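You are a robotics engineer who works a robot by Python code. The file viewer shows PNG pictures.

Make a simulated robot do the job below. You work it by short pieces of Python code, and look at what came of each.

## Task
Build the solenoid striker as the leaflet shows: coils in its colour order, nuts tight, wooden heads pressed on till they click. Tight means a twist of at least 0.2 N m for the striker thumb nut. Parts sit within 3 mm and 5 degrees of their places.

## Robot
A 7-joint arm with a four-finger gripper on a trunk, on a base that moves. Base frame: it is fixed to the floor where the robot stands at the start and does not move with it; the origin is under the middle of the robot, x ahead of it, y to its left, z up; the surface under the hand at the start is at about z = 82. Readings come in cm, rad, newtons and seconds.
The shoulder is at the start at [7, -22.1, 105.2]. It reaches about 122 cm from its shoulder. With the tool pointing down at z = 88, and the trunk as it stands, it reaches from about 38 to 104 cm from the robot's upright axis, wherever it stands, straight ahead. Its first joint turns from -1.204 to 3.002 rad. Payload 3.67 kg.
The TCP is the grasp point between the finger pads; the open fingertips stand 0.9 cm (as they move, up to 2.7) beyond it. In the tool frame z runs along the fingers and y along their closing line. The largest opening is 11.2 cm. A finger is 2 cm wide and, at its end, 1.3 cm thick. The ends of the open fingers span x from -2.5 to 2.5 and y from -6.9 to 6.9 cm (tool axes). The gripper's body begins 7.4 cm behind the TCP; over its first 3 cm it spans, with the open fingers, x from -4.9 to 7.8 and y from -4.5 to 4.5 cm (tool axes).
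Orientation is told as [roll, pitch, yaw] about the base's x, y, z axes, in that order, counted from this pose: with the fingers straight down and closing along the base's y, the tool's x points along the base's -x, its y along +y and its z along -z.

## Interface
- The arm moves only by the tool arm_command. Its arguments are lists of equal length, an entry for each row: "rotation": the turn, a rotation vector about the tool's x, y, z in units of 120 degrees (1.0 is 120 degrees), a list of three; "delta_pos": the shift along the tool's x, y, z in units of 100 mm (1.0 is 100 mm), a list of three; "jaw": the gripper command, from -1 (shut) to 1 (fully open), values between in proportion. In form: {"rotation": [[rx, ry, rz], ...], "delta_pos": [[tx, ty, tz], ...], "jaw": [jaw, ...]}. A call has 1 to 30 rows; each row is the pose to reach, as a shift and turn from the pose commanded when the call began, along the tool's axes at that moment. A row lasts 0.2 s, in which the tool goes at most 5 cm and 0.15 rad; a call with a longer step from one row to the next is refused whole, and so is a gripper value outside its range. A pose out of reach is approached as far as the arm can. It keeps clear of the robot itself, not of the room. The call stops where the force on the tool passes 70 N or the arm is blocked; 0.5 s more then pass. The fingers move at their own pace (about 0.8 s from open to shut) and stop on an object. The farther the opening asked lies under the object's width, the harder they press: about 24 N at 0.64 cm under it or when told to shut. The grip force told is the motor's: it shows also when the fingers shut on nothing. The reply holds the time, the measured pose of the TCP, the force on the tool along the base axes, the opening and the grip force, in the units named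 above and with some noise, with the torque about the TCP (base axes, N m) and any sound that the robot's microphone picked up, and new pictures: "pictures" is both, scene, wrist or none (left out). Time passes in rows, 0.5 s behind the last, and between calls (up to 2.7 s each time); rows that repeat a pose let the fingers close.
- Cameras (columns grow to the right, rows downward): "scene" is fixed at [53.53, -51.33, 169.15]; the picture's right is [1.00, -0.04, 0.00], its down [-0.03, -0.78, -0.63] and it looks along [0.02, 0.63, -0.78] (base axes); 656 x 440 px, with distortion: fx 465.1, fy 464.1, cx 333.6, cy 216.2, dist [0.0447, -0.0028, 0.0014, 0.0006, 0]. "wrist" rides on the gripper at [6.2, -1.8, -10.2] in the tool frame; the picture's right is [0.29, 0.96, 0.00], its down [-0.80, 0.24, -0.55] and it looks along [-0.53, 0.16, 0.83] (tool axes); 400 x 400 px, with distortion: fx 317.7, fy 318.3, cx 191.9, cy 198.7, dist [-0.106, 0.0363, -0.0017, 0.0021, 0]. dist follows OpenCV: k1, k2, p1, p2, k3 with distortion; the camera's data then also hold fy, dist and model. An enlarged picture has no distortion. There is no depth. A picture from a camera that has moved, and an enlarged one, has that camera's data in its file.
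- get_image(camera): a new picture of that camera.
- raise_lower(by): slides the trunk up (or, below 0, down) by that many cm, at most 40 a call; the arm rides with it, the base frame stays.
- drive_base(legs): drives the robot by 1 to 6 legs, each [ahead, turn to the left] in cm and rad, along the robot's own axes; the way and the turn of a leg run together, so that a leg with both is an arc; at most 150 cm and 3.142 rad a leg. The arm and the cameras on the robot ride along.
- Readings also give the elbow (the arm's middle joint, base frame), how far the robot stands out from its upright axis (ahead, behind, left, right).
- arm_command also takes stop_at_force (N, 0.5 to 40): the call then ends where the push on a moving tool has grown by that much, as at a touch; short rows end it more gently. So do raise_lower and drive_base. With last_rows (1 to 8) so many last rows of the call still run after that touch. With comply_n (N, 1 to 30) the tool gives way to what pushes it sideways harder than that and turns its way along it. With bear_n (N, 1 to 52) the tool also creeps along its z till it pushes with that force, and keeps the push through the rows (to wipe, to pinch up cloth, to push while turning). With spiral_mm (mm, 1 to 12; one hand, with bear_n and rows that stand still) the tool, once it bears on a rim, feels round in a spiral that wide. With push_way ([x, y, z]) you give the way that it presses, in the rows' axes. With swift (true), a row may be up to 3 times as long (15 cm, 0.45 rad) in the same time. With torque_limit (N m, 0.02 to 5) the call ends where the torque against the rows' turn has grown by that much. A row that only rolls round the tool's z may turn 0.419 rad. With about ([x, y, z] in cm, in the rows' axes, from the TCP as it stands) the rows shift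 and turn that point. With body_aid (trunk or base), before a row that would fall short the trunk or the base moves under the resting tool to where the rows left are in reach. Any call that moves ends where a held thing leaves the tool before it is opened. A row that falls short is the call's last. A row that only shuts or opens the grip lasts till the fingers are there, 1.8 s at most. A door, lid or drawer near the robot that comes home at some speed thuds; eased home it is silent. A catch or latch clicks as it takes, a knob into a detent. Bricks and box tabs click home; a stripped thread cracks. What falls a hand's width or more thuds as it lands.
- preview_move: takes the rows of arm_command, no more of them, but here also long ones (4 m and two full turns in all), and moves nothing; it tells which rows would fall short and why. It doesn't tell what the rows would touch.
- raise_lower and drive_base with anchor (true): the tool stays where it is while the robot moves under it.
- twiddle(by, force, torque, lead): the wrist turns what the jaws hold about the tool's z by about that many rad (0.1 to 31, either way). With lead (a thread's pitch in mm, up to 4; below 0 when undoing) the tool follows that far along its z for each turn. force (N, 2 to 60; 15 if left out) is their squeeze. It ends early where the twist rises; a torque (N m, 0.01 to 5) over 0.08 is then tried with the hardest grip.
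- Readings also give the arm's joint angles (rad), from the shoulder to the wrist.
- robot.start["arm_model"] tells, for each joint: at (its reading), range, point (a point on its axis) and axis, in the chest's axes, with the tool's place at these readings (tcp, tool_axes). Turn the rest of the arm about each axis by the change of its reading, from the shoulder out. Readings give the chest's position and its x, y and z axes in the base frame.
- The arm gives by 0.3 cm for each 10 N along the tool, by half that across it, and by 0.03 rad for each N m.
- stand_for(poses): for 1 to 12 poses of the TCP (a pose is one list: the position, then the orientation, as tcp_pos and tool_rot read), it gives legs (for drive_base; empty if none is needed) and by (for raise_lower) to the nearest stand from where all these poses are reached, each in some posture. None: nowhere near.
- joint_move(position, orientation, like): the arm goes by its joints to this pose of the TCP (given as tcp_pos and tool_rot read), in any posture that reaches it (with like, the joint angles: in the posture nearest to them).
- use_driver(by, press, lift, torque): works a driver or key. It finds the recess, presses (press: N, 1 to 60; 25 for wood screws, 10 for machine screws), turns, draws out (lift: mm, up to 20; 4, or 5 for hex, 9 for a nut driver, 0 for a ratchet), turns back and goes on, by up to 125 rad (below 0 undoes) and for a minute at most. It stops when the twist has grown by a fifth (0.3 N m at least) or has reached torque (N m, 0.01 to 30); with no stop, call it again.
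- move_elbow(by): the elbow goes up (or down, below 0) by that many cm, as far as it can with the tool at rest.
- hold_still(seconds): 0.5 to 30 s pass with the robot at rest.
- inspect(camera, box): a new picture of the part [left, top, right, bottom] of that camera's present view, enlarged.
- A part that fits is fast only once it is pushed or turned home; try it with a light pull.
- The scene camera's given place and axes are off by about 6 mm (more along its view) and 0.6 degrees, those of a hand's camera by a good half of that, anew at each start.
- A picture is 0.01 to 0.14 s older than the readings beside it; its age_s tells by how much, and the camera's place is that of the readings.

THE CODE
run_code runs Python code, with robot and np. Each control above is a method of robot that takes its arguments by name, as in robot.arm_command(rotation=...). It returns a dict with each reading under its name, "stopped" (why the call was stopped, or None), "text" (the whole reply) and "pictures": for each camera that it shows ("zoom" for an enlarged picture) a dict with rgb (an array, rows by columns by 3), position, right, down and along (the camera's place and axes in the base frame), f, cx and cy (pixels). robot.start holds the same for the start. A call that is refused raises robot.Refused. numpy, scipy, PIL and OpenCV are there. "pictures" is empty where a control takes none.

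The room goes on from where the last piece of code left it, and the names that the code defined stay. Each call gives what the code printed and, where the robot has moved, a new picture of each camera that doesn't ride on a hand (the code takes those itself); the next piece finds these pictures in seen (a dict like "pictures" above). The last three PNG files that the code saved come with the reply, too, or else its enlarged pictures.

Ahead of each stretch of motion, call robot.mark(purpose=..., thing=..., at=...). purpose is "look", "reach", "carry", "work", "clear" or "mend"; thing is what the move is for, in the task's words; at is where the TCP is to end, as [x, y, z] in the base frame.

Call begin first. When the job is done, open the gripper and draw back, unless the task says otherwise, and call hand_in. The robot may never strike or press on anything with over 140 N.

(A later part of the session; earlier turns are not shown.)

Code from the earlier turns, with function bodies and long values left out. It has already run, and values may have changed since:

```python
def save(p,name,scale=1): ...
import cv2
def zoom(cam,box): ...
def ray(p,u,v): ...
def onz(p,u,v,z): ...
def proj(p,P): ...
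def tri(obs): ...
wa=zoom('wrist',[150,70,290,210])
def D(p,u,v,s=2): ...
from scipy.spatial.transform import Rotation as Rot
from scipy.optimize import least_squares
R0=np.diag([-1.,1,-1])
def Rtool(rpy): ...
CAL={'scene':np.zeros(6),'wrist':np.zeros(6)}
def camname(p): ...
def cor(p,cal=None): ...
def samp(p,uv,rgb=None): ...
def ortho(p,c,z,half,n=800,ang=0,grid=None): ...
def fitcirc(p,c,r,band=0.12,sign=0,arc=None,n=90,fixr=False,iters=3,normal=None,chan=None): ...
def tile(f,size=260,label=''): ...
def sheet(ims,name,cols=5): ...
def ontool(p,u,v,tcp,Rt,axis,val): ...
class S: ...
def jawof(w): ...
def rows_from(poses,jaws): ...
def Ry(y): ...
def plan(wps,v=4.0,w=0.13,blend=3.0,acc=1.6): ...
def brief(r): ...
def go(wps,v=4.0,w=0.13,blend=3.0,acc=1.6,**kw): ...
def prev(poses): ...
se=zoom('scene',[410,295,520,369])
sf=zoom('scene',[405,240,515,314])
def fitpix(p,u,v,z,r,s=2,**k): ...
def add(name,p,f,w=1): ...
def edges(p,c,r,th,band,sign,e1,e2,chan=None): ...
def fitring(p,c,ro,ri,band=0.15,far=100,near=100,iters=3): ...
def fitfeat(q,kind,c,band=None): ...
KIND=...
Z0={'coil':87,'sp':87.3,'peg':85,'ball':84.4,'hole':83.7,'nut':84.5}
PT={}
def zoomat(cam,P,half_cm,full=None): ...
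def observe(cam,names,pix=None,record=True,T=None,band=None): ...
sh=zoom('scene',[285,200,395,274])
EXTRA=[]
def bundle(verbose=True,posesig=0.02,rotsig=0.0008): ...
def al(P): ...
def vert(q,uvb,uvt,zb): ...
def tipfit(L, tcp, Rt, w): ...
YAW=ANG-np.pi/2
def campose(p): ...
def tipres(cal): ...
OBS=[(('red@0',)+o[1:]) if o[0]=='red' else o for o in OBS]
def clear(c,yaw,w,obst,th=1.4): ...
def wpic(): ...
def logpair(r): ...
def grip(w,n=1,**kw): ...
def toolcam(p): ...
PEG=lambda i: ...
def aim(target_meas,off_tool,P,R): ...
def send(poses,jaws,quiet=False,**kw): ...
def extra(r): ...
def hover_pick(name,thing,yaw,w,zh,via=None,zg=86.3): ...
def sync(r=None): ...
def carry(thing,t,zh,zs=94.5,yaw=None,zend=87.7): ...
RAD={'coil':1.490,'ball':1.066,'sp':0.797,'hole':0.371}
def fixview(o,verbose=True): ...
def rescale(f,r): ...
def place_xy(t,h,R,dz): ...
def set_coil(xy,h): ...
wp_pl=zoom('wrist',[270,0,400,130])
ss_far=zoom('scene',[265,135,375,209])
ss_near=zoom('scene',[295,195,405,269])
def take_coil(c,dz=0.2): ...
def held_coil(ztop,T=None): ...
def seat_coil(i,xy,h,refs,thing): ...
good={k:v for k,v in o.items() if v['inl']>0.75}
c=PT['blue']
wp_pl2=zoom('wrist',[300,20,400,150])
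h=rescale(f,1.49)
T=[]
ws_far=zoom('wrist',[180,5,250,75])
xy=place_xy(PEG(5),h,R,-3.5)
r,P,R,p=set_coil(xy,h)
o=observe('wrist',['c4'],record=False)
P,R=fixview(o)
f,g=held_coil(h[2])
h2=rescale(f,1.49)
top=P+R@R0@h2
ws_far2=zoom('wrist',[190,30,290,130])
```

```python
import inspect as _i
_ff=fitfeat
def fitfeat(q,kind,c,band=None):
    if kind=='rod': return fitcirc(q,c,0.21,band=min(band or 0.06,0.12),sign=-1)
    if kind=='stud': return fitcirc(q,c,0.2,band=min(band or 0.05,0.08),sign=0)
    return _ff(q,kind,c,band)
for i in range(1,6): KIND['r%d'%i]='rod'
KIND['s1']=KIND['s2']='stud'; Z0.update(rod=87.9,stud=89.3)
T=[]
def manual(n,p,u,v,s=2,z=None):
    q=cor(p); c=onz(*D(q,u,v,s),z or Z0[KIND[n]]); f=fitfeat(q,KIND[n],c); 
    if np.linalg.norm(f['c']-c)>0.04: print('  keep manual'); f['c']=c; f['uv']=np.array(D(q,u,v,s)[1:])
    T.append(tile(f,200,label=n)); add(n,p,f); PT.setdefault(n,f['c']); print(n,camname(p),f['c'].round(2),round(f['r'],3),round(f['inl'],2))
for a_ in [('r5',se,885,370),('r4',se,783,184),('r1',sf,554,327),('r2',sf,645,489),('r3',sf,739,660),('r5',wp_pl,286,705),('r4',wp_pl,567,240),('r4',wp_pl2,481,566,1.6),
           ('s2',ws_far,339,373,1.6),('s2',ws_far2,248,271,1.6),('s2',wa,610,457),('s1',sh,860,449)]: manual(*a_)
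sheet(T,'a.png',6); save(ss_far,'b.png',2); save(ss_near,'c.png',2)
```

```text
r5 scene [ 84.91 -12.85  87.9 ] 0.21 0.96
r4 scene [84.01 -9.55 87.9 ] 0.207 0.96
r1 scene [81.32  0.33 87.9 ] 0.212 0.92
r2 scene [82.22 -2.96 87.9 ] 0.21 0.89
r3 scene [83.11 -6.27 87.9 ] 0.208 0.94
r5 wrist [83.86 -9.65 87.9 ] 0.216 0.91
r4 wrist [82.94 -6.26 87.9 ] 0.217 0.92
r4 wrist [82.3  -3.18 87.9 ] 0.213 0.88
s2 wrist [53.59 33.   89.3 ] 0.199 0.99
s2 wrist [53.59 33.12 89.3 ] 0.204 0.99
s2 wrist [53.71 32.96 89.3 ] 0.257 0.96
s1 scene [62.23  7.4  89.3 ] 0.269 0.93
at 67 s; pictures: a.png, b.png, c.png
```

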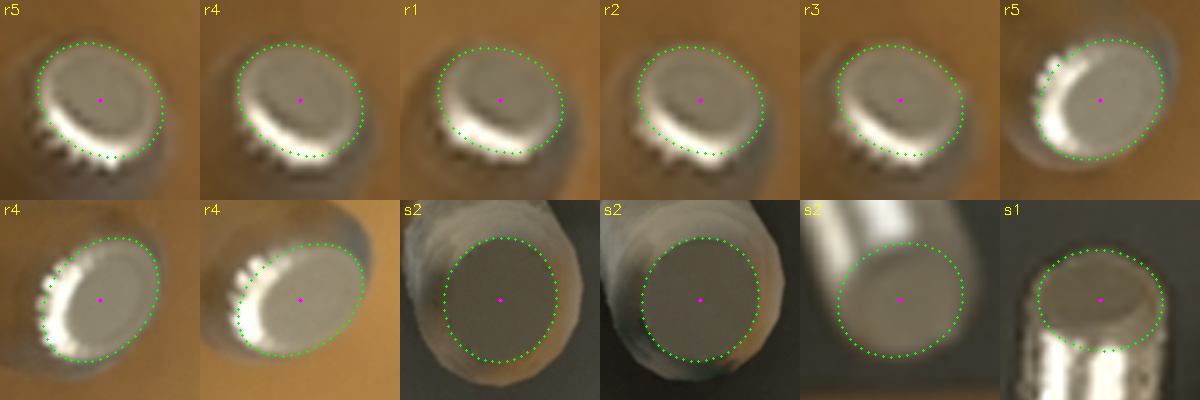

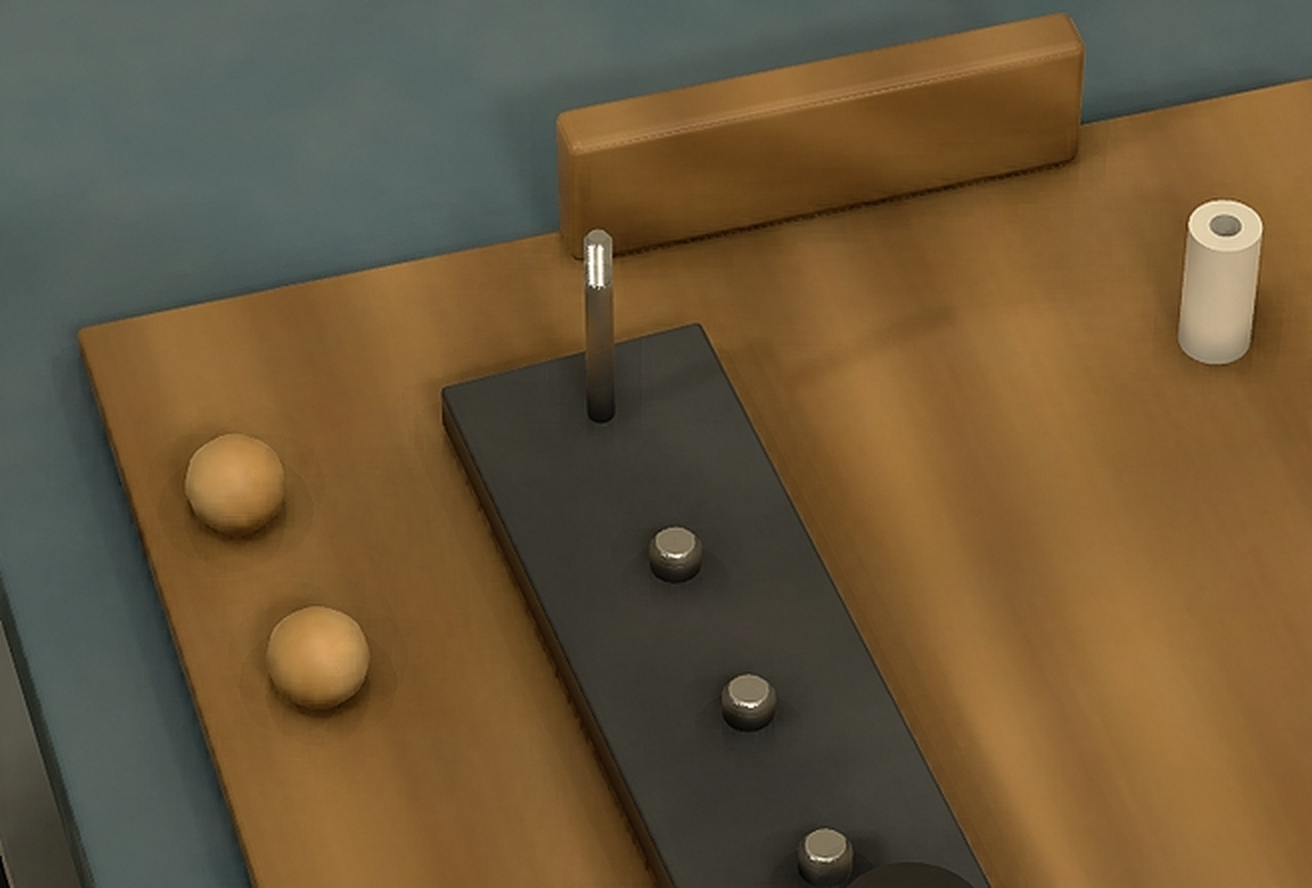

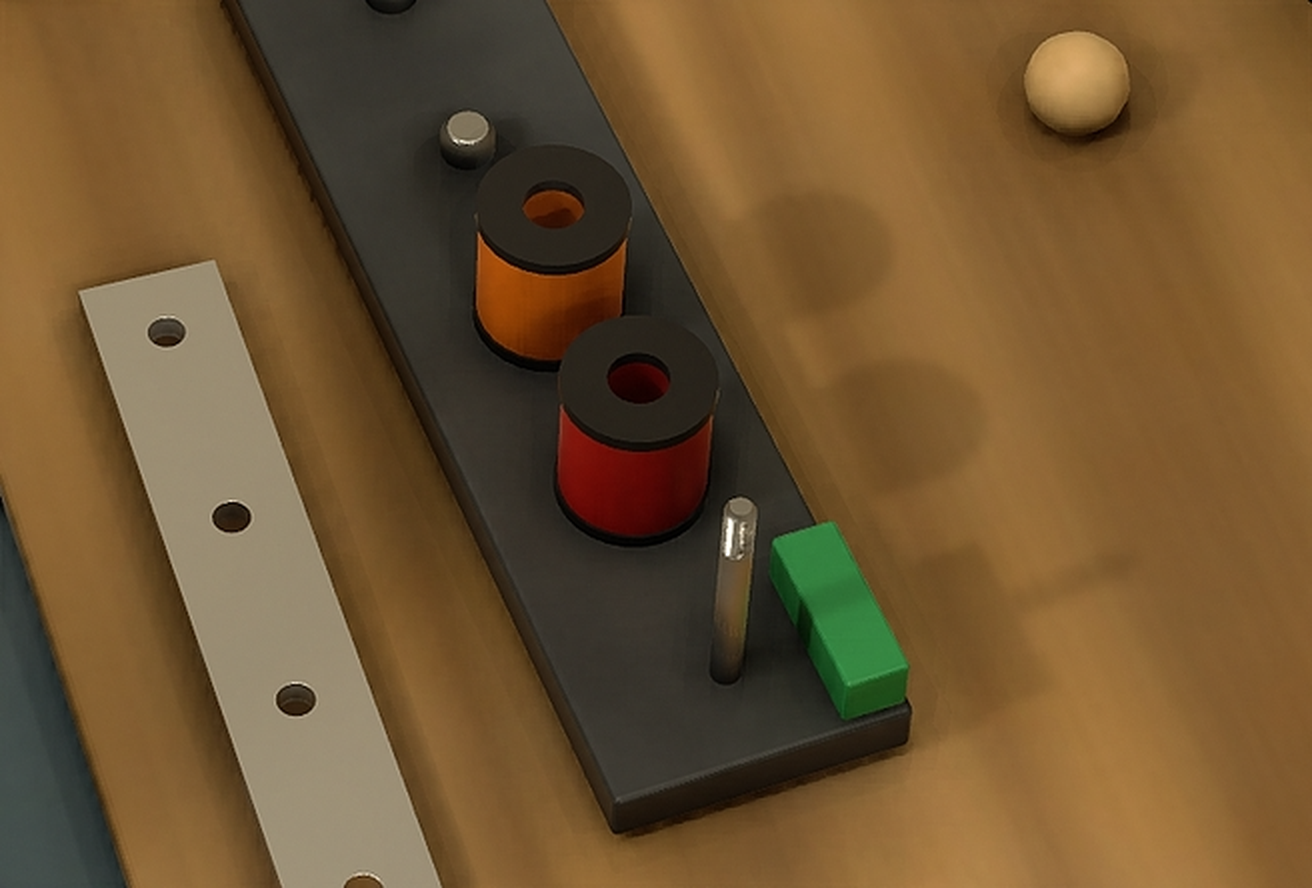

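```python
OBS=OBS[:-12]; T=[]
for a_ in [('r5',se,885,370),('r4',se,783,184),('r1',sf,554,327),('r2',sf,645,489),('r3',sf,739,660),('r4',wp_pl,286,705),('r3',wp_pl,567,240),('r2',wp_pl2,481,566,1.6),
           ('s2',ws_far,339,373,1.6),('s2',ws_far2,248,271,1.6)]: manual(*a_)
def pixobs(n,p,u,v,s=2,w=1):
    _,u,v=D(p,u,v,s); OBS.append((n,{k:x for k,x in p.items() if k!='rgb'},u,v,w,0.0))
pixobs('s2',wa,610.5,459); pixobs('s2',ss_far,598,237.5); pixobs('s1',ss_near,741.5,507.5)
for n,p,u,v in [('b5',ss_far,235,484),('b4',ss_far,318,657),('c2',ss_near,554,205),('c1',ss_near,638,378)]: manual(n,p,u,v,z=PT[n][2])
def bundle(verbose=True,posesig=0.08,rotsig=0.002):
    from scipy.sparse import lil_matrix
    names=sorted({o[0] for o in OBS}); idx={n:i for i,n in enumerate(names)}
    kind=lambda n:KIND[n.split('@')[0]]
    grp=lambda n:GRP.get(n,kind(n))
    grps=sorted({grp(n) for n in names}); kinds=sorted({kind(n) for n in names})
    key=lambda p:tuple(np.round(p['position'],2))
    views=sorted({key(o[1]) for o in OBS if camname(o[1])=='wrist'})
    nP=3*len(names); r0=np.array([RAD.get(k,.3) for k in kinds])
    x0=np.concatenate([CAL['scene'],CAL['wrist']]+[PT[n] for n in names]+[[np.mean([PT[n][2] for n in names if grp(n)==g]) for g in grps],r0,np.zeros(6*len(views))])
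    cams={}
    for o in OBS: cams.setdefault(key(o[1]),o[1])
    ck=list(cams); M0=[];
    for k in ck:
        p=cams[k]; U,_,Vt=np.linalg.svd(np.stack([p['right'],p['down'],p['along']],1)); M0.append(U@Vt)
    M0=np.array(M0); C0=np.array([cams[k]['position'] for k in ck]); isw=np.array([camname(cams[k])=='wrist' for k in ck]); vi=np.array([views.index(k) if k in views else 0 for k in ck])
    oc=np.array([ck.index(key(o[1])) for o in OBS]); op=np.array([idx[o[0]] for o in OBS]); m=np.array([[(o[2]-o[1]['cx'])/o[1]['f'],(o[3]-o[1]['cy'])/o[1]['f']] for o in OBS]); ww=np.array([o[4] for o in OBS]); ar=np.array([o[5] for o in OBS])
    ok=np.array([kind(o[0]) in('coil','ball') and o[5]>0 for o in OBS]); okk=np.array([kinds.index(kind(o[0])) for o in OBS]); gi=np.array([grps.index(grp(n)) for n in names])
    def unpack(x):
        i=12+nP; j=i+len(grps); k=j+len(kinds)
        return {'scene':x[:6],'wrist':x[6:12]},x[12:i].reshape(-1,3),x[i:j],x[j:k],x[k:].reshape(-1,6)
    def f(x,det=False):
        cal,P,Z,RR,V=unpack(x); c=np.where(isw[:,None],cal['wrist']+V[vi],cal['scene'])
        C=C0+np.einsum('nij,nj->ni',M0,c[:,:3]); M=M0@Rot.from_rotvec(c[:,3:]).as_matrix()
        d=np.einsum('nij,ni->nj',M[oc],P[op]-C[oc]); dist=np.linalg.norm(d,axis=1); e=(d[:,:2]/d[:,2:]-m)*d[:,2:]
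        if det: return e,ar*dist
        res=[(e/((0.012+dist*0.0002)/ww)[:,None]).ravel(),((ar*dist-RR[okk])/np.where(isw[oc],0.008,0.04))[ok],(P[:,2]-Z[gi])/0.02,RR-r0,
             cal['scene']/[.6,.6,1,.0105,.0105,.0105],cal['wrist']/[.35,.35,.5,.006,.006,.006],(V/([posesig]*3+[rotsig]*3)).ravel()]
        for g in EXTRA: res.append(np.array(g(cal)))
        for g in EXTRAP: res.append(np.array(g({n:P[idx[n]] for n in names})))
        return np.concatenate(res)
    s=least_squares(f,x0,loss='soft_l1',f_scale=2,x_scale='jac'); cal,P,Z,RR,V=unpack(s.x)
    sd_=np.sqrt(np.diag(np.linalg.pinv(s.jac.T@s.jac)))
    CAL.update(cal)
    for n in names: PT[n]=P[idx[n]].copy()
    print('cost',round(s.cost,1),len(s.fun)); print('scene',cal['scene'].round(4),sd_[:6].round(4)); print('wrist',cal['wrist'].round(4),sd_[6:12].round(4))
    print({g:round(float(z),2) for g,z in zip(grps,Z)},{g:round(float(z),3) for g,z in zip(kinds,RR)},'view noise',V.std(0).round(4))
    if verbose:
        for n in names: print(n,PT[n].round(2),al(PT[n])[:2])
    e,rr=f(s.x,True)
    for o,ee in zip(OBS,e):
        if np.abs(ee).max()>0.05: print('  big',o[0],camname(o[1]),ee.round(3))
GRP={'c%d'%i:'coilon' for i in range(1,6)}; EXTRAP=[]
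bundle()
```

```text
r5 scene [ 84.91 -12.85  87.9 ] 0.21 0.96
r4 scene [84.01 -9.55 87.9 ] 0.207 0.96
r1 scene [81.32  0.33 87.9 ] 0.212 0.92
r2 scene [82.22 -2.96 87.9 ] 0.21 0.89
r3 scene [83.11 -6.27 87.9 ] 0.208 0.94
r4 wrist [83.86 -9.65 87.9 ] 0.216 0.91
r3 wrist [82.94 -6.26 87.9 ] 0.217 0.92
r2 wrist [82.3  -3.18 87.9 ] 0.213 0.88
s2 wrist [53.59 33.   89.3 ] 0.199 0.99
s2 wrist [53.59 33.12 89.3 ] 0.204 0.99
b5 scene [45.84 31.6  83.69] 1.053 0.72
b4 scene [47.69 26.58 83.68] 1.057 0.87
c2 scene [59.36 16.04 87.5 ] 1.492 0.87
c1 scene [60.73 11.8  87.5 ] 1.502 0.92
cost 24.1 386
scene [-0.2456 -0.1504  0.107  -0.0005  0.0173 -0.0078] [0.1998 0.2031 0.1614 0.0018 0.0018 0.0014]
wrist [ 0.2496  0.2209 -0.331   0.001  -0.0024 -0.0027] [0.0272 0.0398 0.0387 0.0018 0.0017 0.0014]
{'ball': 83.72, 'coil': 86.14, 'coilon': 87.54, 'hole': 83.42, 'peg': 84.95, 'rod': 88.31, 'sp': 86.25, 'stud': 89.39} {'ball': 1.064, 'coil': 1.488, 'hole': 0.371, 'peg': 0.3, 'rod': 0.3, 'sp': 0.797, 'stud': 0.3} view noise [0.0619 0.0464 0.0347 0.0004 0.0005 0.0005]
b1 [76.34  3.06 83.72] [ 12.04 -13.4 ]
b2 [79.54 20.2  83.72] [20.52  1.83]
b3 [70.43 22.15 83.72] [12.51  6.58]
b4 [47.66 26.64 83.72] [-7.65 18.08]
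b5 [45.83 31.67 83.72] [-7.78 23.43]
blue [76.1  -9.04 86.14] [  7.96 -24.79]
c1 [60.68 11.85 87.54] [-0.01 -0.08]
c2 [59.31 16.1  87.54] [0.04 4.38]
green [76.88 25.95 86.14] [19.83  8.13]
h0 [58.8  -9.65 83.42] [ -8.64 -19.87]
h1 [57.59 -5.11 83.42] [ -8.34 -15.18]
h2 [56.46 -0.86 83.42] [ -8.06 -10.79]
h3 [55.33  3.39 83.42] [-7.78 -6.4 ]
h4 [54.19  7.63 83.42] [-7.5  -2.02]
h5 [53.06 11.88 83.42] [-7.23  2.37]
h6 [51.85 16.41 83.43] [-6.94  7.05]
orange [73.76  8.29 86.13] [11.26 -7.62]
p1 [60.67 11.93 84.94] [0. 0.]
p2 [59.28 16.09 84.95] [0.01 4.38]
p3 [57.88 20.25 84.95] [0.01 8.77]
p4 [56.5  24.43 84.95] [ 0.03 13.18]
p5 [55.11 28.6  84.94] [ 0.04 17.57]
r1 [81.1   0.12 88.31] [ 15.61 -17.7 ]
r2 [81.99 -3.15 88.31] [ 15.42 -21.09]
r3 [82.86 -6.42 88.31] [ 15.21 -24.47]
r4 [83.75 -9.71 88.31] [ 15.   -27.86]
r5 [ 84.65 -12.98  88.31] [ 14.81 -31.25]
red [70.85 40.76 86.14] [18.82 24.09]
red@0 [68.11 42.05 86.14] [16.64 26.18]
s1 [62.18  7.46 89.39] [ 0.01 -4.73]
s2 [53.64 33.05 89.39] [ 0.06 22.26]
sp1 [67.21 36.46 86.25] [14.01 21.17]
sp2 [72.52 37.89 86.25] [19.5  20.84]
yellow [ 80.08 -14.66  86.14] [  9.95 -31.38]
at 67 s; pictures: none, as the robot has not moved
```

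```python
ZB,ZP=82.82,84.23
for i in range(3,6): PT['c%d'%i]=np.array([*PEG(i)[:2],87.54])
XO=1.5
def tcp_for(c,z,off=(XO,0),R=None):
    R=Ry(YAW) if R is None else R
    return np.array([*(np.array(c[:2])-(R@np.array([off[0],off[1],0]))[:2]),z])
robot.mark(purpose='clear',thing='blue coil',at=[S.pos[0],S.pos[1],95]); grip(4.3)
g=tcp_for(PT['r5'],92.0)
robot.mark(purpose='reach',thing='plunger',at=[g[0],g[1],89.1])
r=go([([S.pos[0],S.pos[1],96],),([g[0],g[1],95.5],YAW,jawof(2.4)),(g,)],blend=3)
P,R,p=sync(); save(p,'a.png',2)
T=[];o=observe('wrist',['r5','r4'],T=T); sheet(T,'b.png',2)
zp=zoomat('wrist',PT['r5']-[0,0,2],2.2); save(zp,'c.png',2)
```

```text
t 68.0 tcp [55.32, 28.52, 87.98] [-0.001, 0.002, -1.247] F [0.1, 0.2, -0.5] T [-0.04, 0.02, -0.03] w 4.23 g 0.0 stop None
   >> mean force: [-0.58, 0.34, 0.62]
t 72.9 tcp [85.21, -14.44, 91.97] [-0.002, 0.005, -1.246] F [0.3, 0.1, 1.1] T [0.02, -0.03, -0.02] w 2.44 g 0.0 stop None
 pose(pic) [ 85.031 -14.324  91.957] [-0.0018  0.0065 -1.2481]  cmd [ 85.123 -14.402  92.   ]
r5 wrist [ 84.57 -12.94  88.31] 0.167 0 0.007 0.89
r4 wrist [83.69 -9.67 88.31] 0.17 0 0.009 0.87
at 73 s; pictures: scene, a.png, b.png, c.png
```

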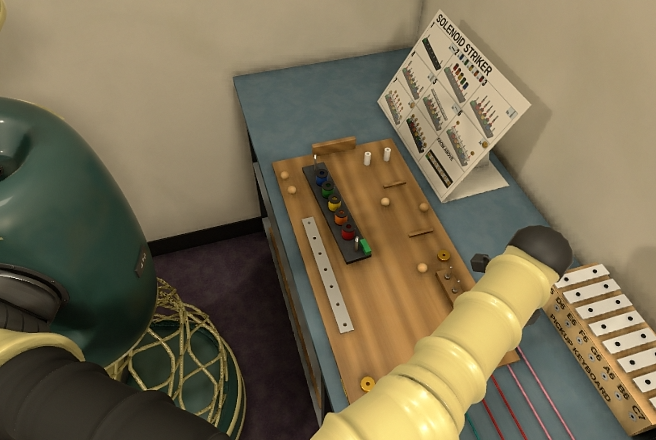

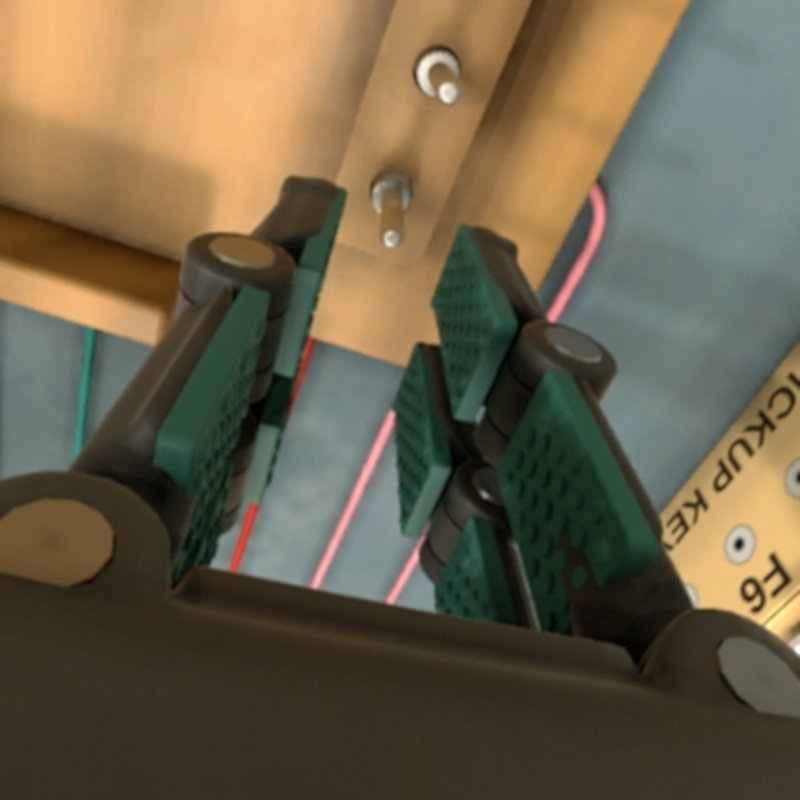

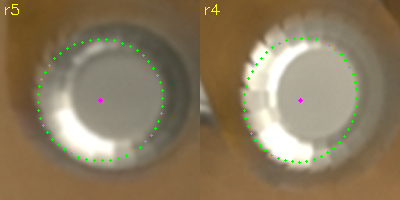

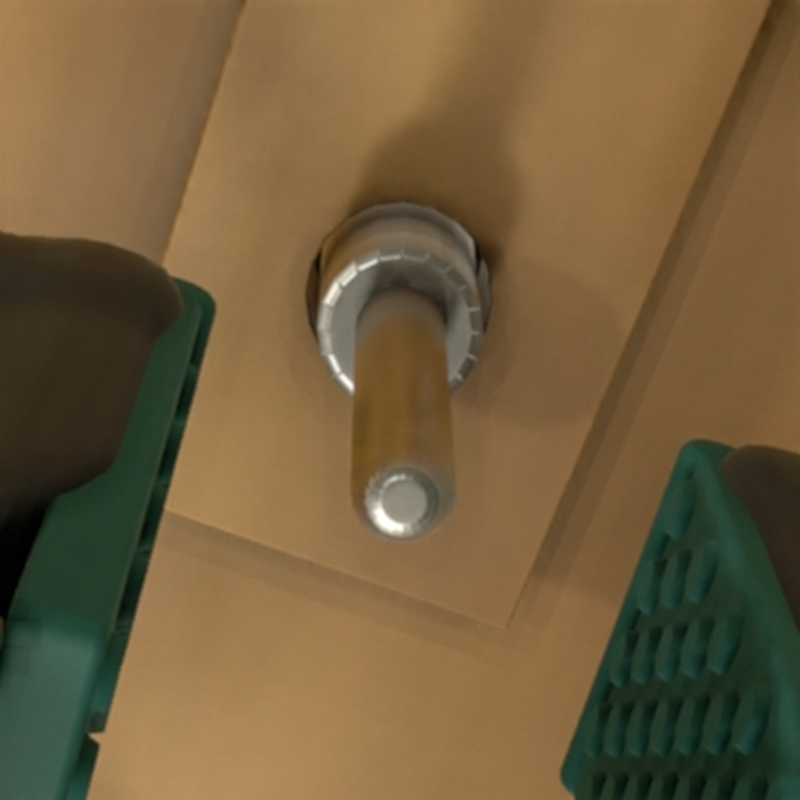

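```python
q=cor(zp); c=onz(*D(q,403,497),88.33); print(c)
T=[]
f=fitcirc(q,c,0.125,band=0.03); print(f['c'],f['r'],f['inl']); T.append(tile(f,300)); top=f['c']
print('rod dia',np.linalg.norm(onz(*D(q,352,480),88.0)-onz(*D(q,455,480),88.0)))
sh_=onz(*D(q,400,330),85); zs=np.linspace(84,86,201); uv=proj(q,[[top[0],top[1],z] for z in zs]); print('shoulder z',zs[np.linalg.norm(uv-np.array(D(q,400,332)[1:]),axis=1).argmin()])
for z in (84.8,85.0,85.2):
    f=fitcirc(q,onz(*D(q,400,332),z),0.5,band=0.06,arc=(-20,230)); print(z,f['c'].round(3),f['r'].round(3),f['inl'])
T.append(tile(f,300)); sheet(T,'a.png',2)
```

```text
[ 84.57498214 -12.88061229  88.33      ]
[ 84.579235   -12.89152049  88.33      ] 0.13504396791790682 1.0
rod dia 0.5843453074021187
shoulder z 85.07
84.8 [ 84.618 -13.002  84.8  ] 0.514 0.7857142857142857
85.0 [ 84.583 -12.955  85.   ] 0.508 0.8
85.2 [ 84.552 -12.908  85.2  ] 0.501 0.8
at 73 s; pictures: a.png
```

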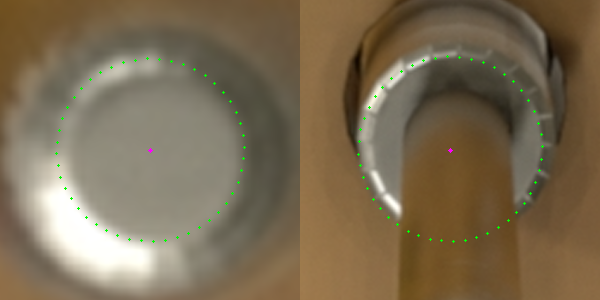

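```python
def fitrod(q,c):
    f=fitcirc(q,c,0.2,band=0.1,sign=-1)
    best=None
    for dx in (-0.04,0,0.04):
        for dy in (-0.04,0,0.04):
            g=fitcirc(q,f['c']+[dx,dy,0],0.122,band=0.035,fixr=True,iters=3)
            sc=g['mad']
            if best is None or sc<best[0]: best=(sc,g)
    return best[1]
g=tcp_for(top,89.1,R=R)
r=go([([g[0],g[1],91.2],),(g,)],v=1.0,blend=0.3,stop_at_force=5)
P,R,p=sync(); zp=zoom('wrist',[150,80,250,180]); q=toolcam(zp)
f=fitrod(q,[-1.5,0,88.33-P[2]]); print('rod top in hand',f['c'],f['mad']); T=[tile(f,300)]
r=grip(0); P,R,p=sync(); zq=zoom('wrist',[150,70,250,170]); save(zp,'a.png',2); save(zq,'b.png',2); save(p,'c.png',2)
```

```text
t 74.5 tcp [85.21, -14.24, 89.11] [-0.002, 0.005, -1.246] F [0.4, -0.2, -0.8] T [0.01, -0.01, 0.02] w 2.44 g 0.1 stop None
 pose(pic) [ 85.154 -14.362  89.164] [-3.000e-04  5.800e-03 -1.247e+00]  cmd [ 85.055 -14.314  89.1  ]
rod top in hand [-1.48982186 -0.04006238 -0.83358927] 0.003720869201324001
t 75.2 tcp [85.29, -14.27, 89.0] [-0.002, 0.006, -1.246] F [0.4, 0.2, -0.6] T [0.01, 0.02, -0.02] w 0.6 g 22.2 stop None
   >> mean force: [-0.01, -0.23, -0.15]
 pose(pic) [ 85.218 -14.425  89.136] [-1.0000e-04  7.1000e-03 -1.2459e+00]  cmd [ 85.154 -14.362  89.164]
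at 75 s; pictures: scene, a.png, b.png, c.png
```

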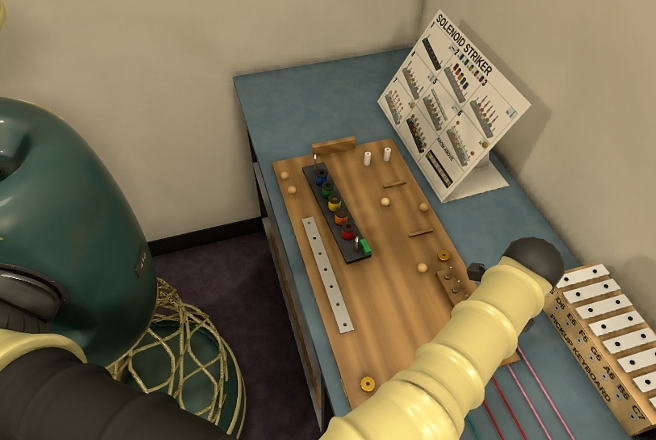

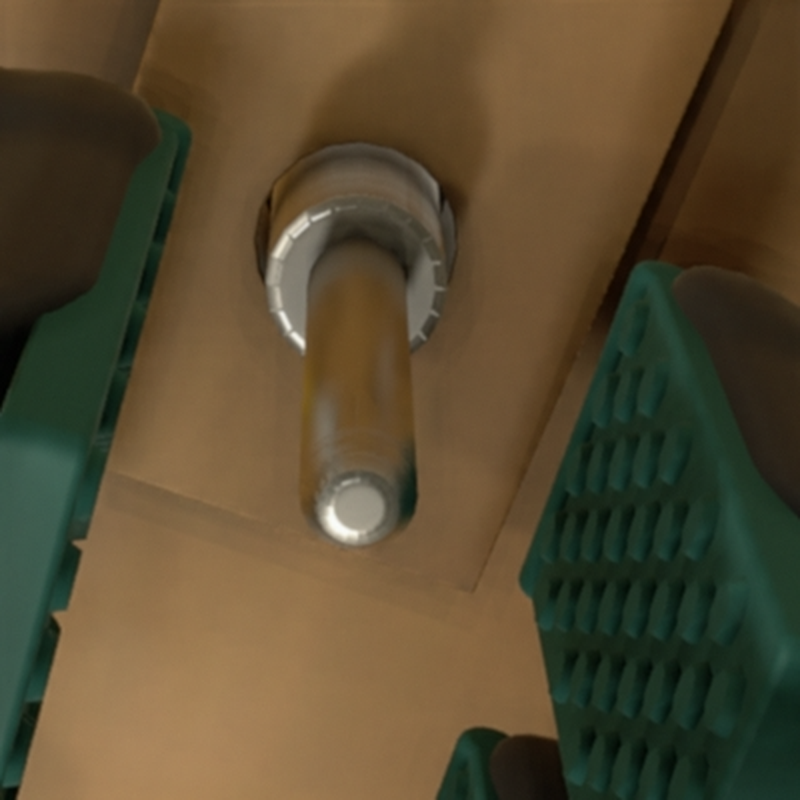

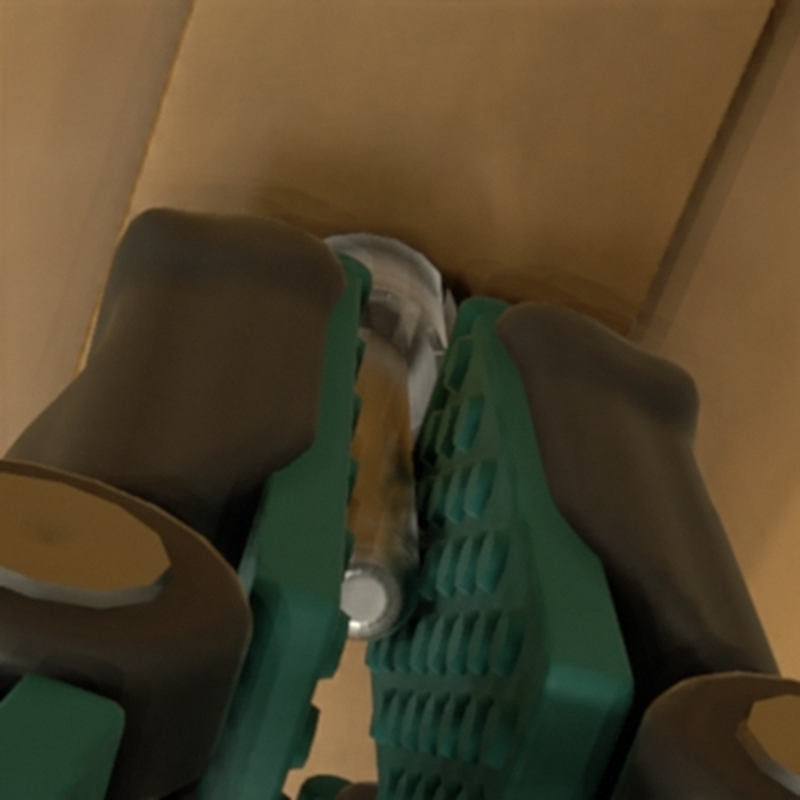

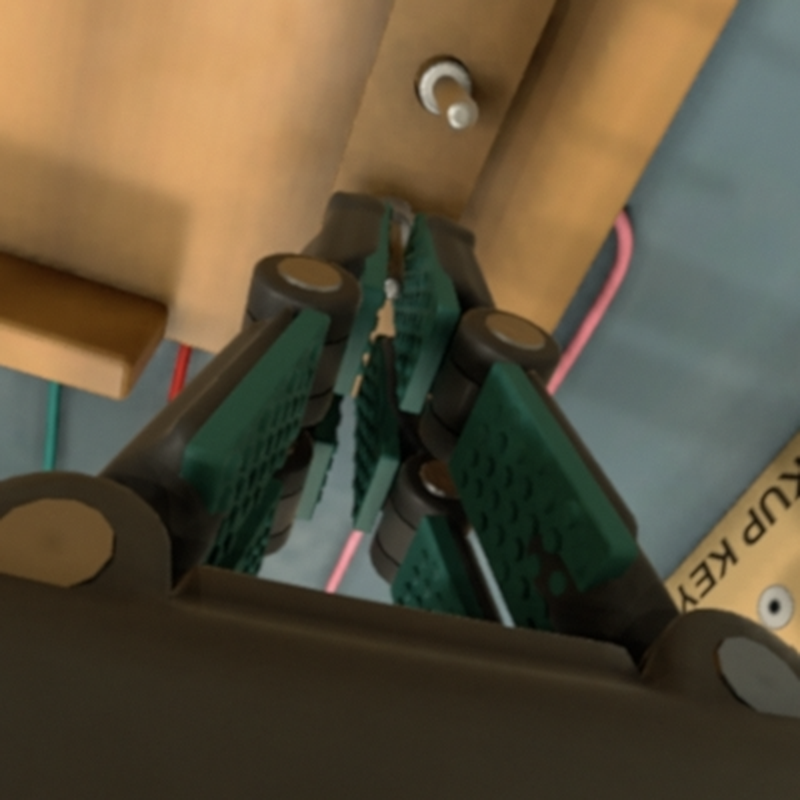

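```python
q=toolcam(zq); f=fitcirc(q,onz(*D(q,363,596),-0.83),0.122,band=0.035,fixr=True,arc=(-100,190)); print(f['c'],f['inl'])
g=tcp_for(PT['c5'],95.2)
robot.mark(purpose='carry',thing='plunger',at=[g[0],g[1],91.3])
r=go([([S.pos[0],S.pos[1],98.5],),([g[0],g[1],98.5],),(g,)],blend=3)
P,R,p=sync(); save(p,'a.png',2)
zq=zoom('wrist',[155,55,245,145]); save(zq,'b.png',2)
```

```text
[-1.43216412 -0.0043746  -0.83      ] 1.0
t 79.3 tcp [55.46, 27.31, 95.19] [-0.002, -0.002, -1.249] F [-0.1, -0.3, -0.7] T [0.01, -0.03, 0.01] w 0.6 g 23.1 stop None
 pose(pic) [55.395 27.426 95.382] [ 1.0000e-04 -1.9000e-03 -1.2467e+00]  cmd [55.591 27.18  95.2  ]
at 79 s; pictures: scene, a.png, b.png
```

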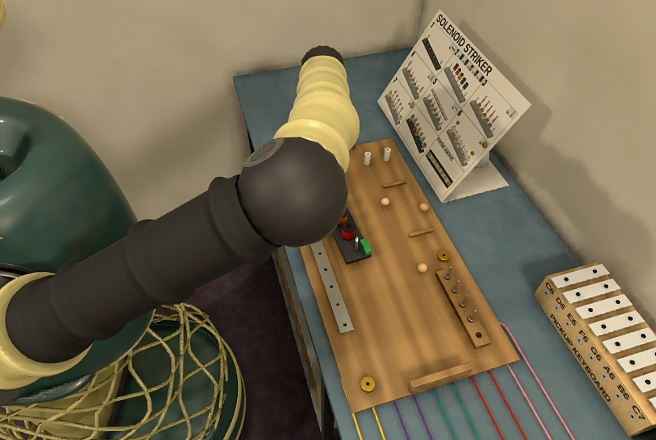

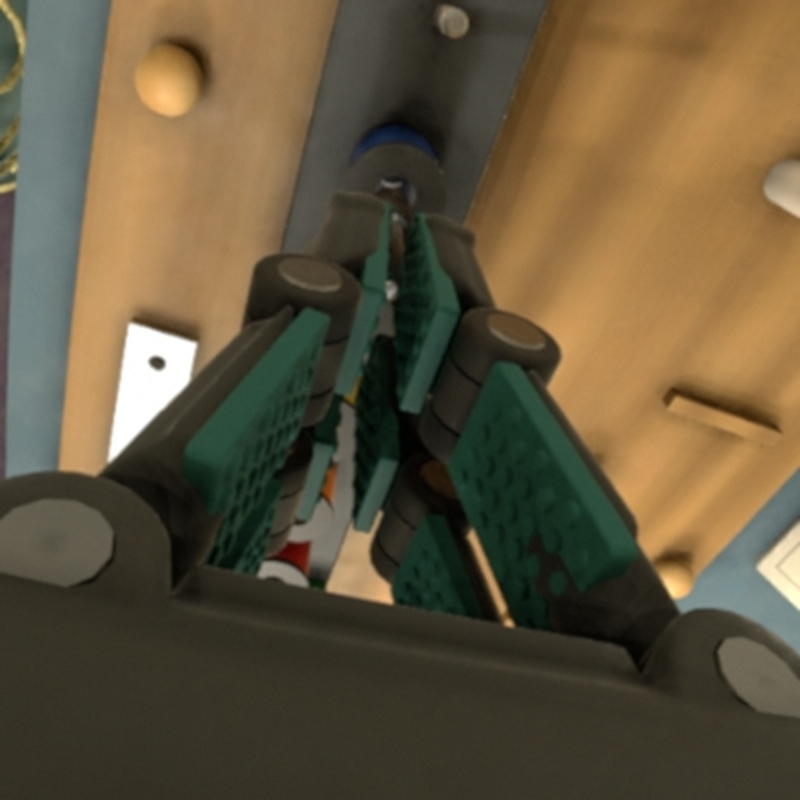

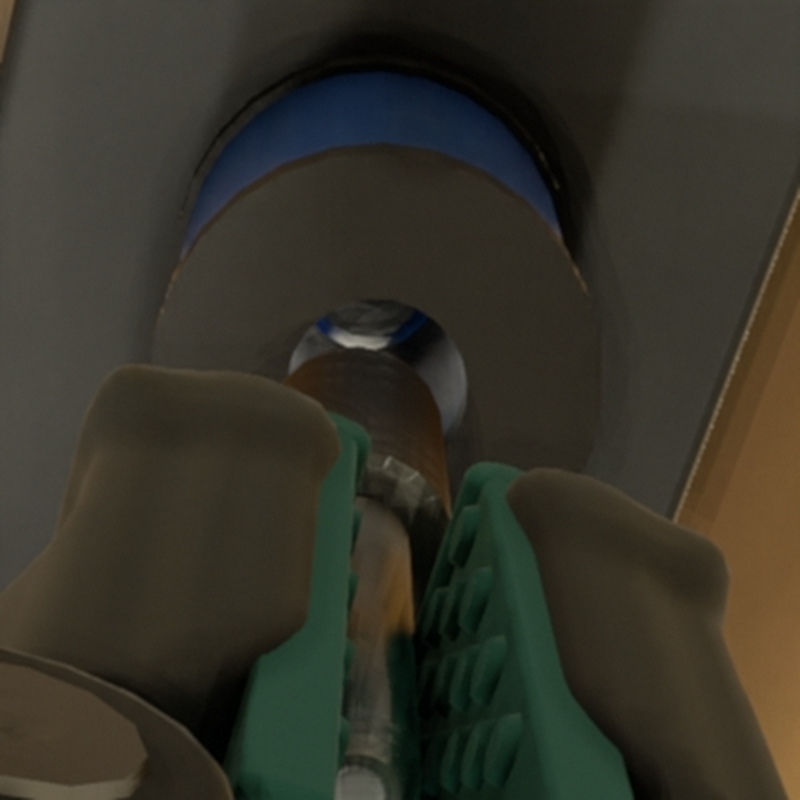

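```python
T=[];o=observe('wrist',['s2','b4','h6'],T=T,record=False); P,R=fixview(o)
print('pred coil in hand frame',(R0@R.T@(PT['c5']-P)).round(3))
q=toolcam(zq); zc_=87.54-P[2]; c=R0@R.T@(PT['c5']-P)
f1=fitcirc(q,c,0.59,band=0.15,arc=(95,235),fixr=True); f1=fitcirc(q,f1['c'],0.59,band=0.06,arc=(95,235),fixr=True); print('bore',f1['c'].round(3),f1['inl']); T.append(tile(f1,200))
f2=fitcirc(q,c-[0,0,0.25],1.49,band=0.15,arc=(110,220),fixr=True); print('outer',f2['c'].round(3),f2['inl']); T.append(tile(f2,200))
for zb_ in (-5.9,-6.1,-6.3):
    f3=fitcirc(q,[-1.45,0,zb_],0.54,band=0.12,arc=(100,215),fixr=False); print('plunger',f3['c'].round(3),f3['r'],f3['inl'])
T.append(tile(f3,200))
zq2=zoom('wrist',[160,85,230,155]); q2=toolcam(zq2); f=fitcirc(q2,[-1.43,0,-0.83],0.122,band=0.035,fixr=True,arc=(-100,190)); print('top',f['c'],f['inl']); T.append(tile(f,200))
sheet(T,'a.png',4); save(zq2,'b.png',2)
```

```text
s2 wrist [53.62 33.22 89.39] 0.201 0 0.002 0.99
b4 wrist [47.57 26.72 83.72] 1.077 0 0.004 0.97
h6 wrist [51.81 16.41 83.43] 0.373 0 0.003 1.0
 view fix [ 0.032 -0.156 -0.185] [ 0.0008 -0.0009 -0.0009] res [-0.7  0.7  0.6 -0.7  0.2  0.   0.1]
pred coil in hand frame [-1.374  0.117 -7.655]
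bore [-1.329  0.186 -7.655] 0.9888888888888889
outer [-1.34   0.182 -7.905] 0.8876404494382022
plunger [-1.508 -0.04  -5.9  ] 0.5352527098534989 0.9090909090909091
plunger [-1.453 -0.021 -6.1  ] 0.5394510435773099 0.9204545454545454
plunger [-1.396e+00 -2.000e-03 -6.300e+00] 0.5454802352752137 0.9090909090909091
top [-1.44410574 -0.01236753 -0.83      ] 1.0
at 79 s; pictures: a.png, b.png
```

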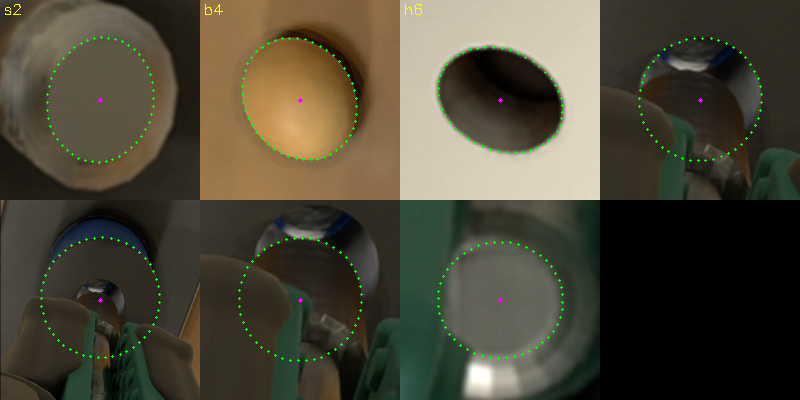

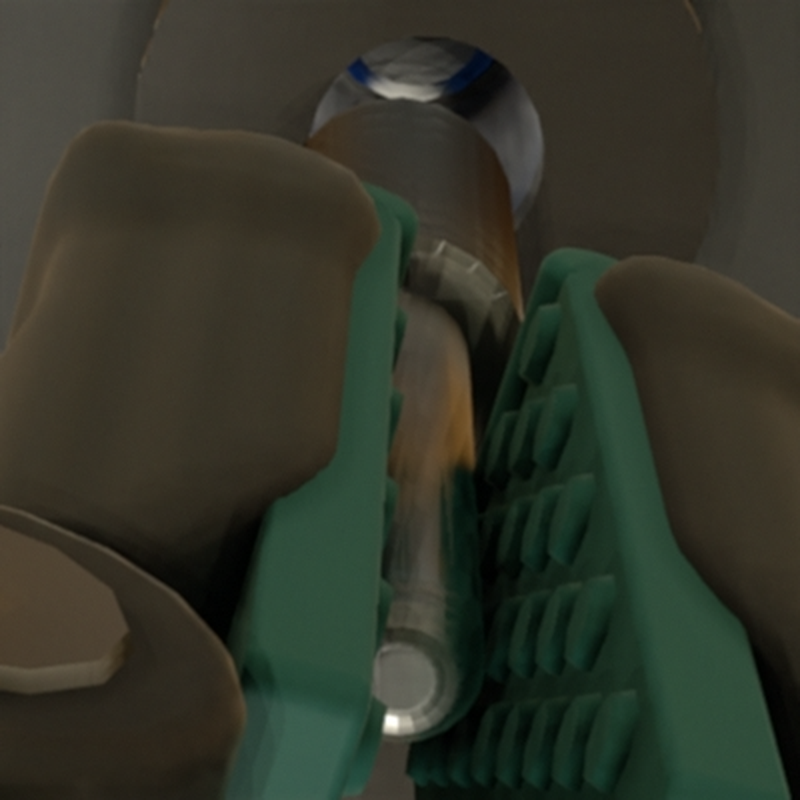

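```python
def bore_vs_plunger(zc_,c0,zb_=-6.1,T=None):
    zq=zoom('wrist',[155,55,245,145]); q=toolcam(zq); c=np.array([c0[0],c0[1],zc_])
    f2=fitcirc(q,c-[0,0,0.25],1.49,band=0.3,arc=(110,220),fixr=True); f2=fitcirc(q,f2['c'],1.49,band=0.1,arc=(110,220),fixr=True)
    f1=fitcirc(q,f2['c']+[0,0,0.25],0.59,band=0.05,arc=(110,225),fixr=True)
    print('outer',f2['c'].round(3),round(f2['inl'],2),'bore',f1['c'].round(3),round(f1['inl'],2))
    if T is not None: T+=[tile(f2,300),tile(f1,300)]
    return f1,f2,zq
HP=np.array([-1.45,-0.018])
d=R@R0@np.array([*(f1['c'][:2]-HP),0])
r=go([(S.pos+[d[0],d[1],-0.9],)],v=0.5)
P,R,p=sync(); T=[];o=observe('wrist',['s2','b4','h6'],record=False); P,R=fixview(o)
f1,f2,zq=bore_vs_plunger(87.54-P[2],HP,T=T); save(zq,'a.png',2); sheet(T,'b.png',2); print(P)
```

```text
t 80.1 tcp [55.93, 27.33, 94.2] [-0.002, -0.002, -1.249] F [0.1, 0.6, -1.0] T [0.02, -0.01, 0.01] w 0.6 g 23.5 stop None
 pose(pic) [55.652 27.216 94.245] [-0.0026 -0.0016 -1.2476]  cmd [55.659 27.22  94.297]
s2 wrist [53.53 33.03 89.39] 0.199 0 0.002 1.0
b4 wrist [47.53 26.59 83.76] 1.067 0 0.005 1.0
h6 wrist [51.72 16.36 83.43] 0.37 0 0.003 1.0
 view fix [ 0.112  0.03  -0.033] [ 0.0002 -0.0013 -0.0003] res [-0.4  0.3  0.6 -0.8  0.2  0.   0.5]
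outer [-1.468 -0.12  -6.922] 0.93 bore [-1.468 -0.118 -6.672] 0.93
[55.76411888 27.24649316 94.21180901]
at 80 s; pictures: scene, a.png, b.png
```

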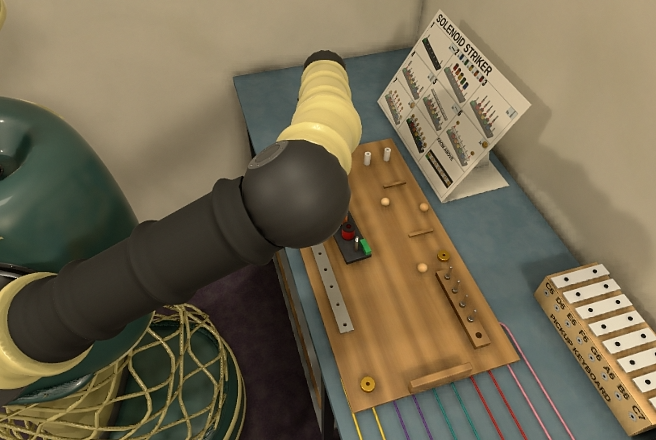

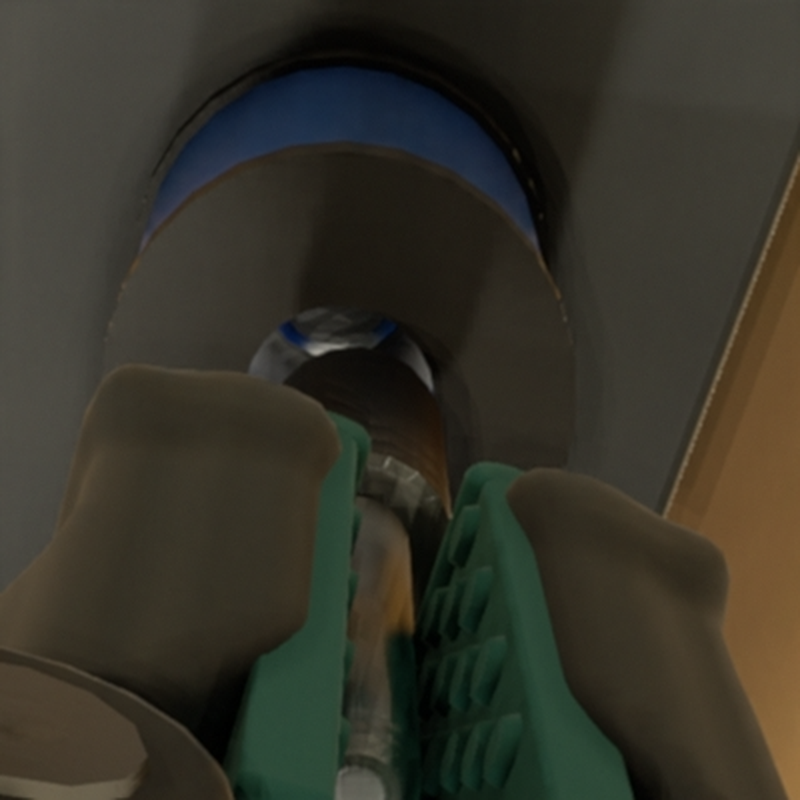

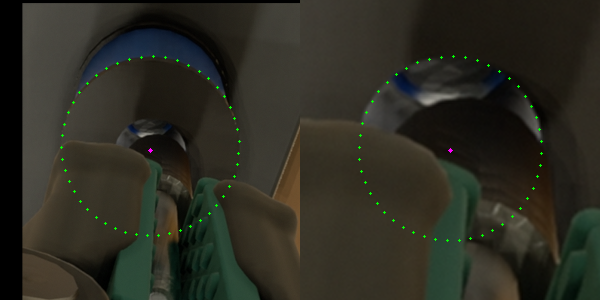

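```python
d=R@R0@np.array([*(f1['c'][:2]-HP),0]); xy=S.pos[:2]+d[:2]*0.9
def insert(xy,zs,force=4):
    ps=[(np.array([xy[0],xy[1],z]),S.R) for z in zs]
    return send(ps,[S.jaw]*len(ps),stop_at_force=force)
z=S.pos[2]
r=insert(xy,[z-0.1,z-0.3,z-0.55,z-0.8,z-1.2,z-1.7,z-2.2,z-2.6,z-2.85,z-3.1,z-3.35])
P,R,p=sync(); o=observe('wrist',['s2','b4'],record=False); P,R=fixview(o); print(P)
f1,f2,zq=bore_vs_plunger(87.54-P[2],HP); save(zq,'a.png',2)
```

```text
t 82.9 tcp [55.86, 27.34, 91.2] [-0.002, -0.002, -1.249] F [-0.3, 0.8, 0.9] T [0.02, -0.01, -0.02] w 0.6 g 23.0 stop stopped in row 11: the force on the tool changed by as much as was asked; the commanded pose now lies on the row's line, as far along as the tool got
 pose(pic) [55.721 27.073 91.298] [-1.0000e-03  1.0000e-04 -1.2462e+00]  cmd [55.673 27.234 91.249]
s2 wrist [53.67 33.   89.39] 0.246 0 0.008 0.9
b4 wrist [47.65 26.48 83.78] 1.073 0 0.005 1.0
 view fix [-0.025  0.059 -0.187] [ 0.0019 -0.0002 -0.0025] res [-0.4  0.8  0.5 -1.2 -0.2]
[55.69585846 27.13226727 91.11074853]
outer [-1.511 -0.079 -3.821] 0.76 bore [-1.475 -0.085 -3.571] 0.82
at 83 s; pictures: scene, a.png
```

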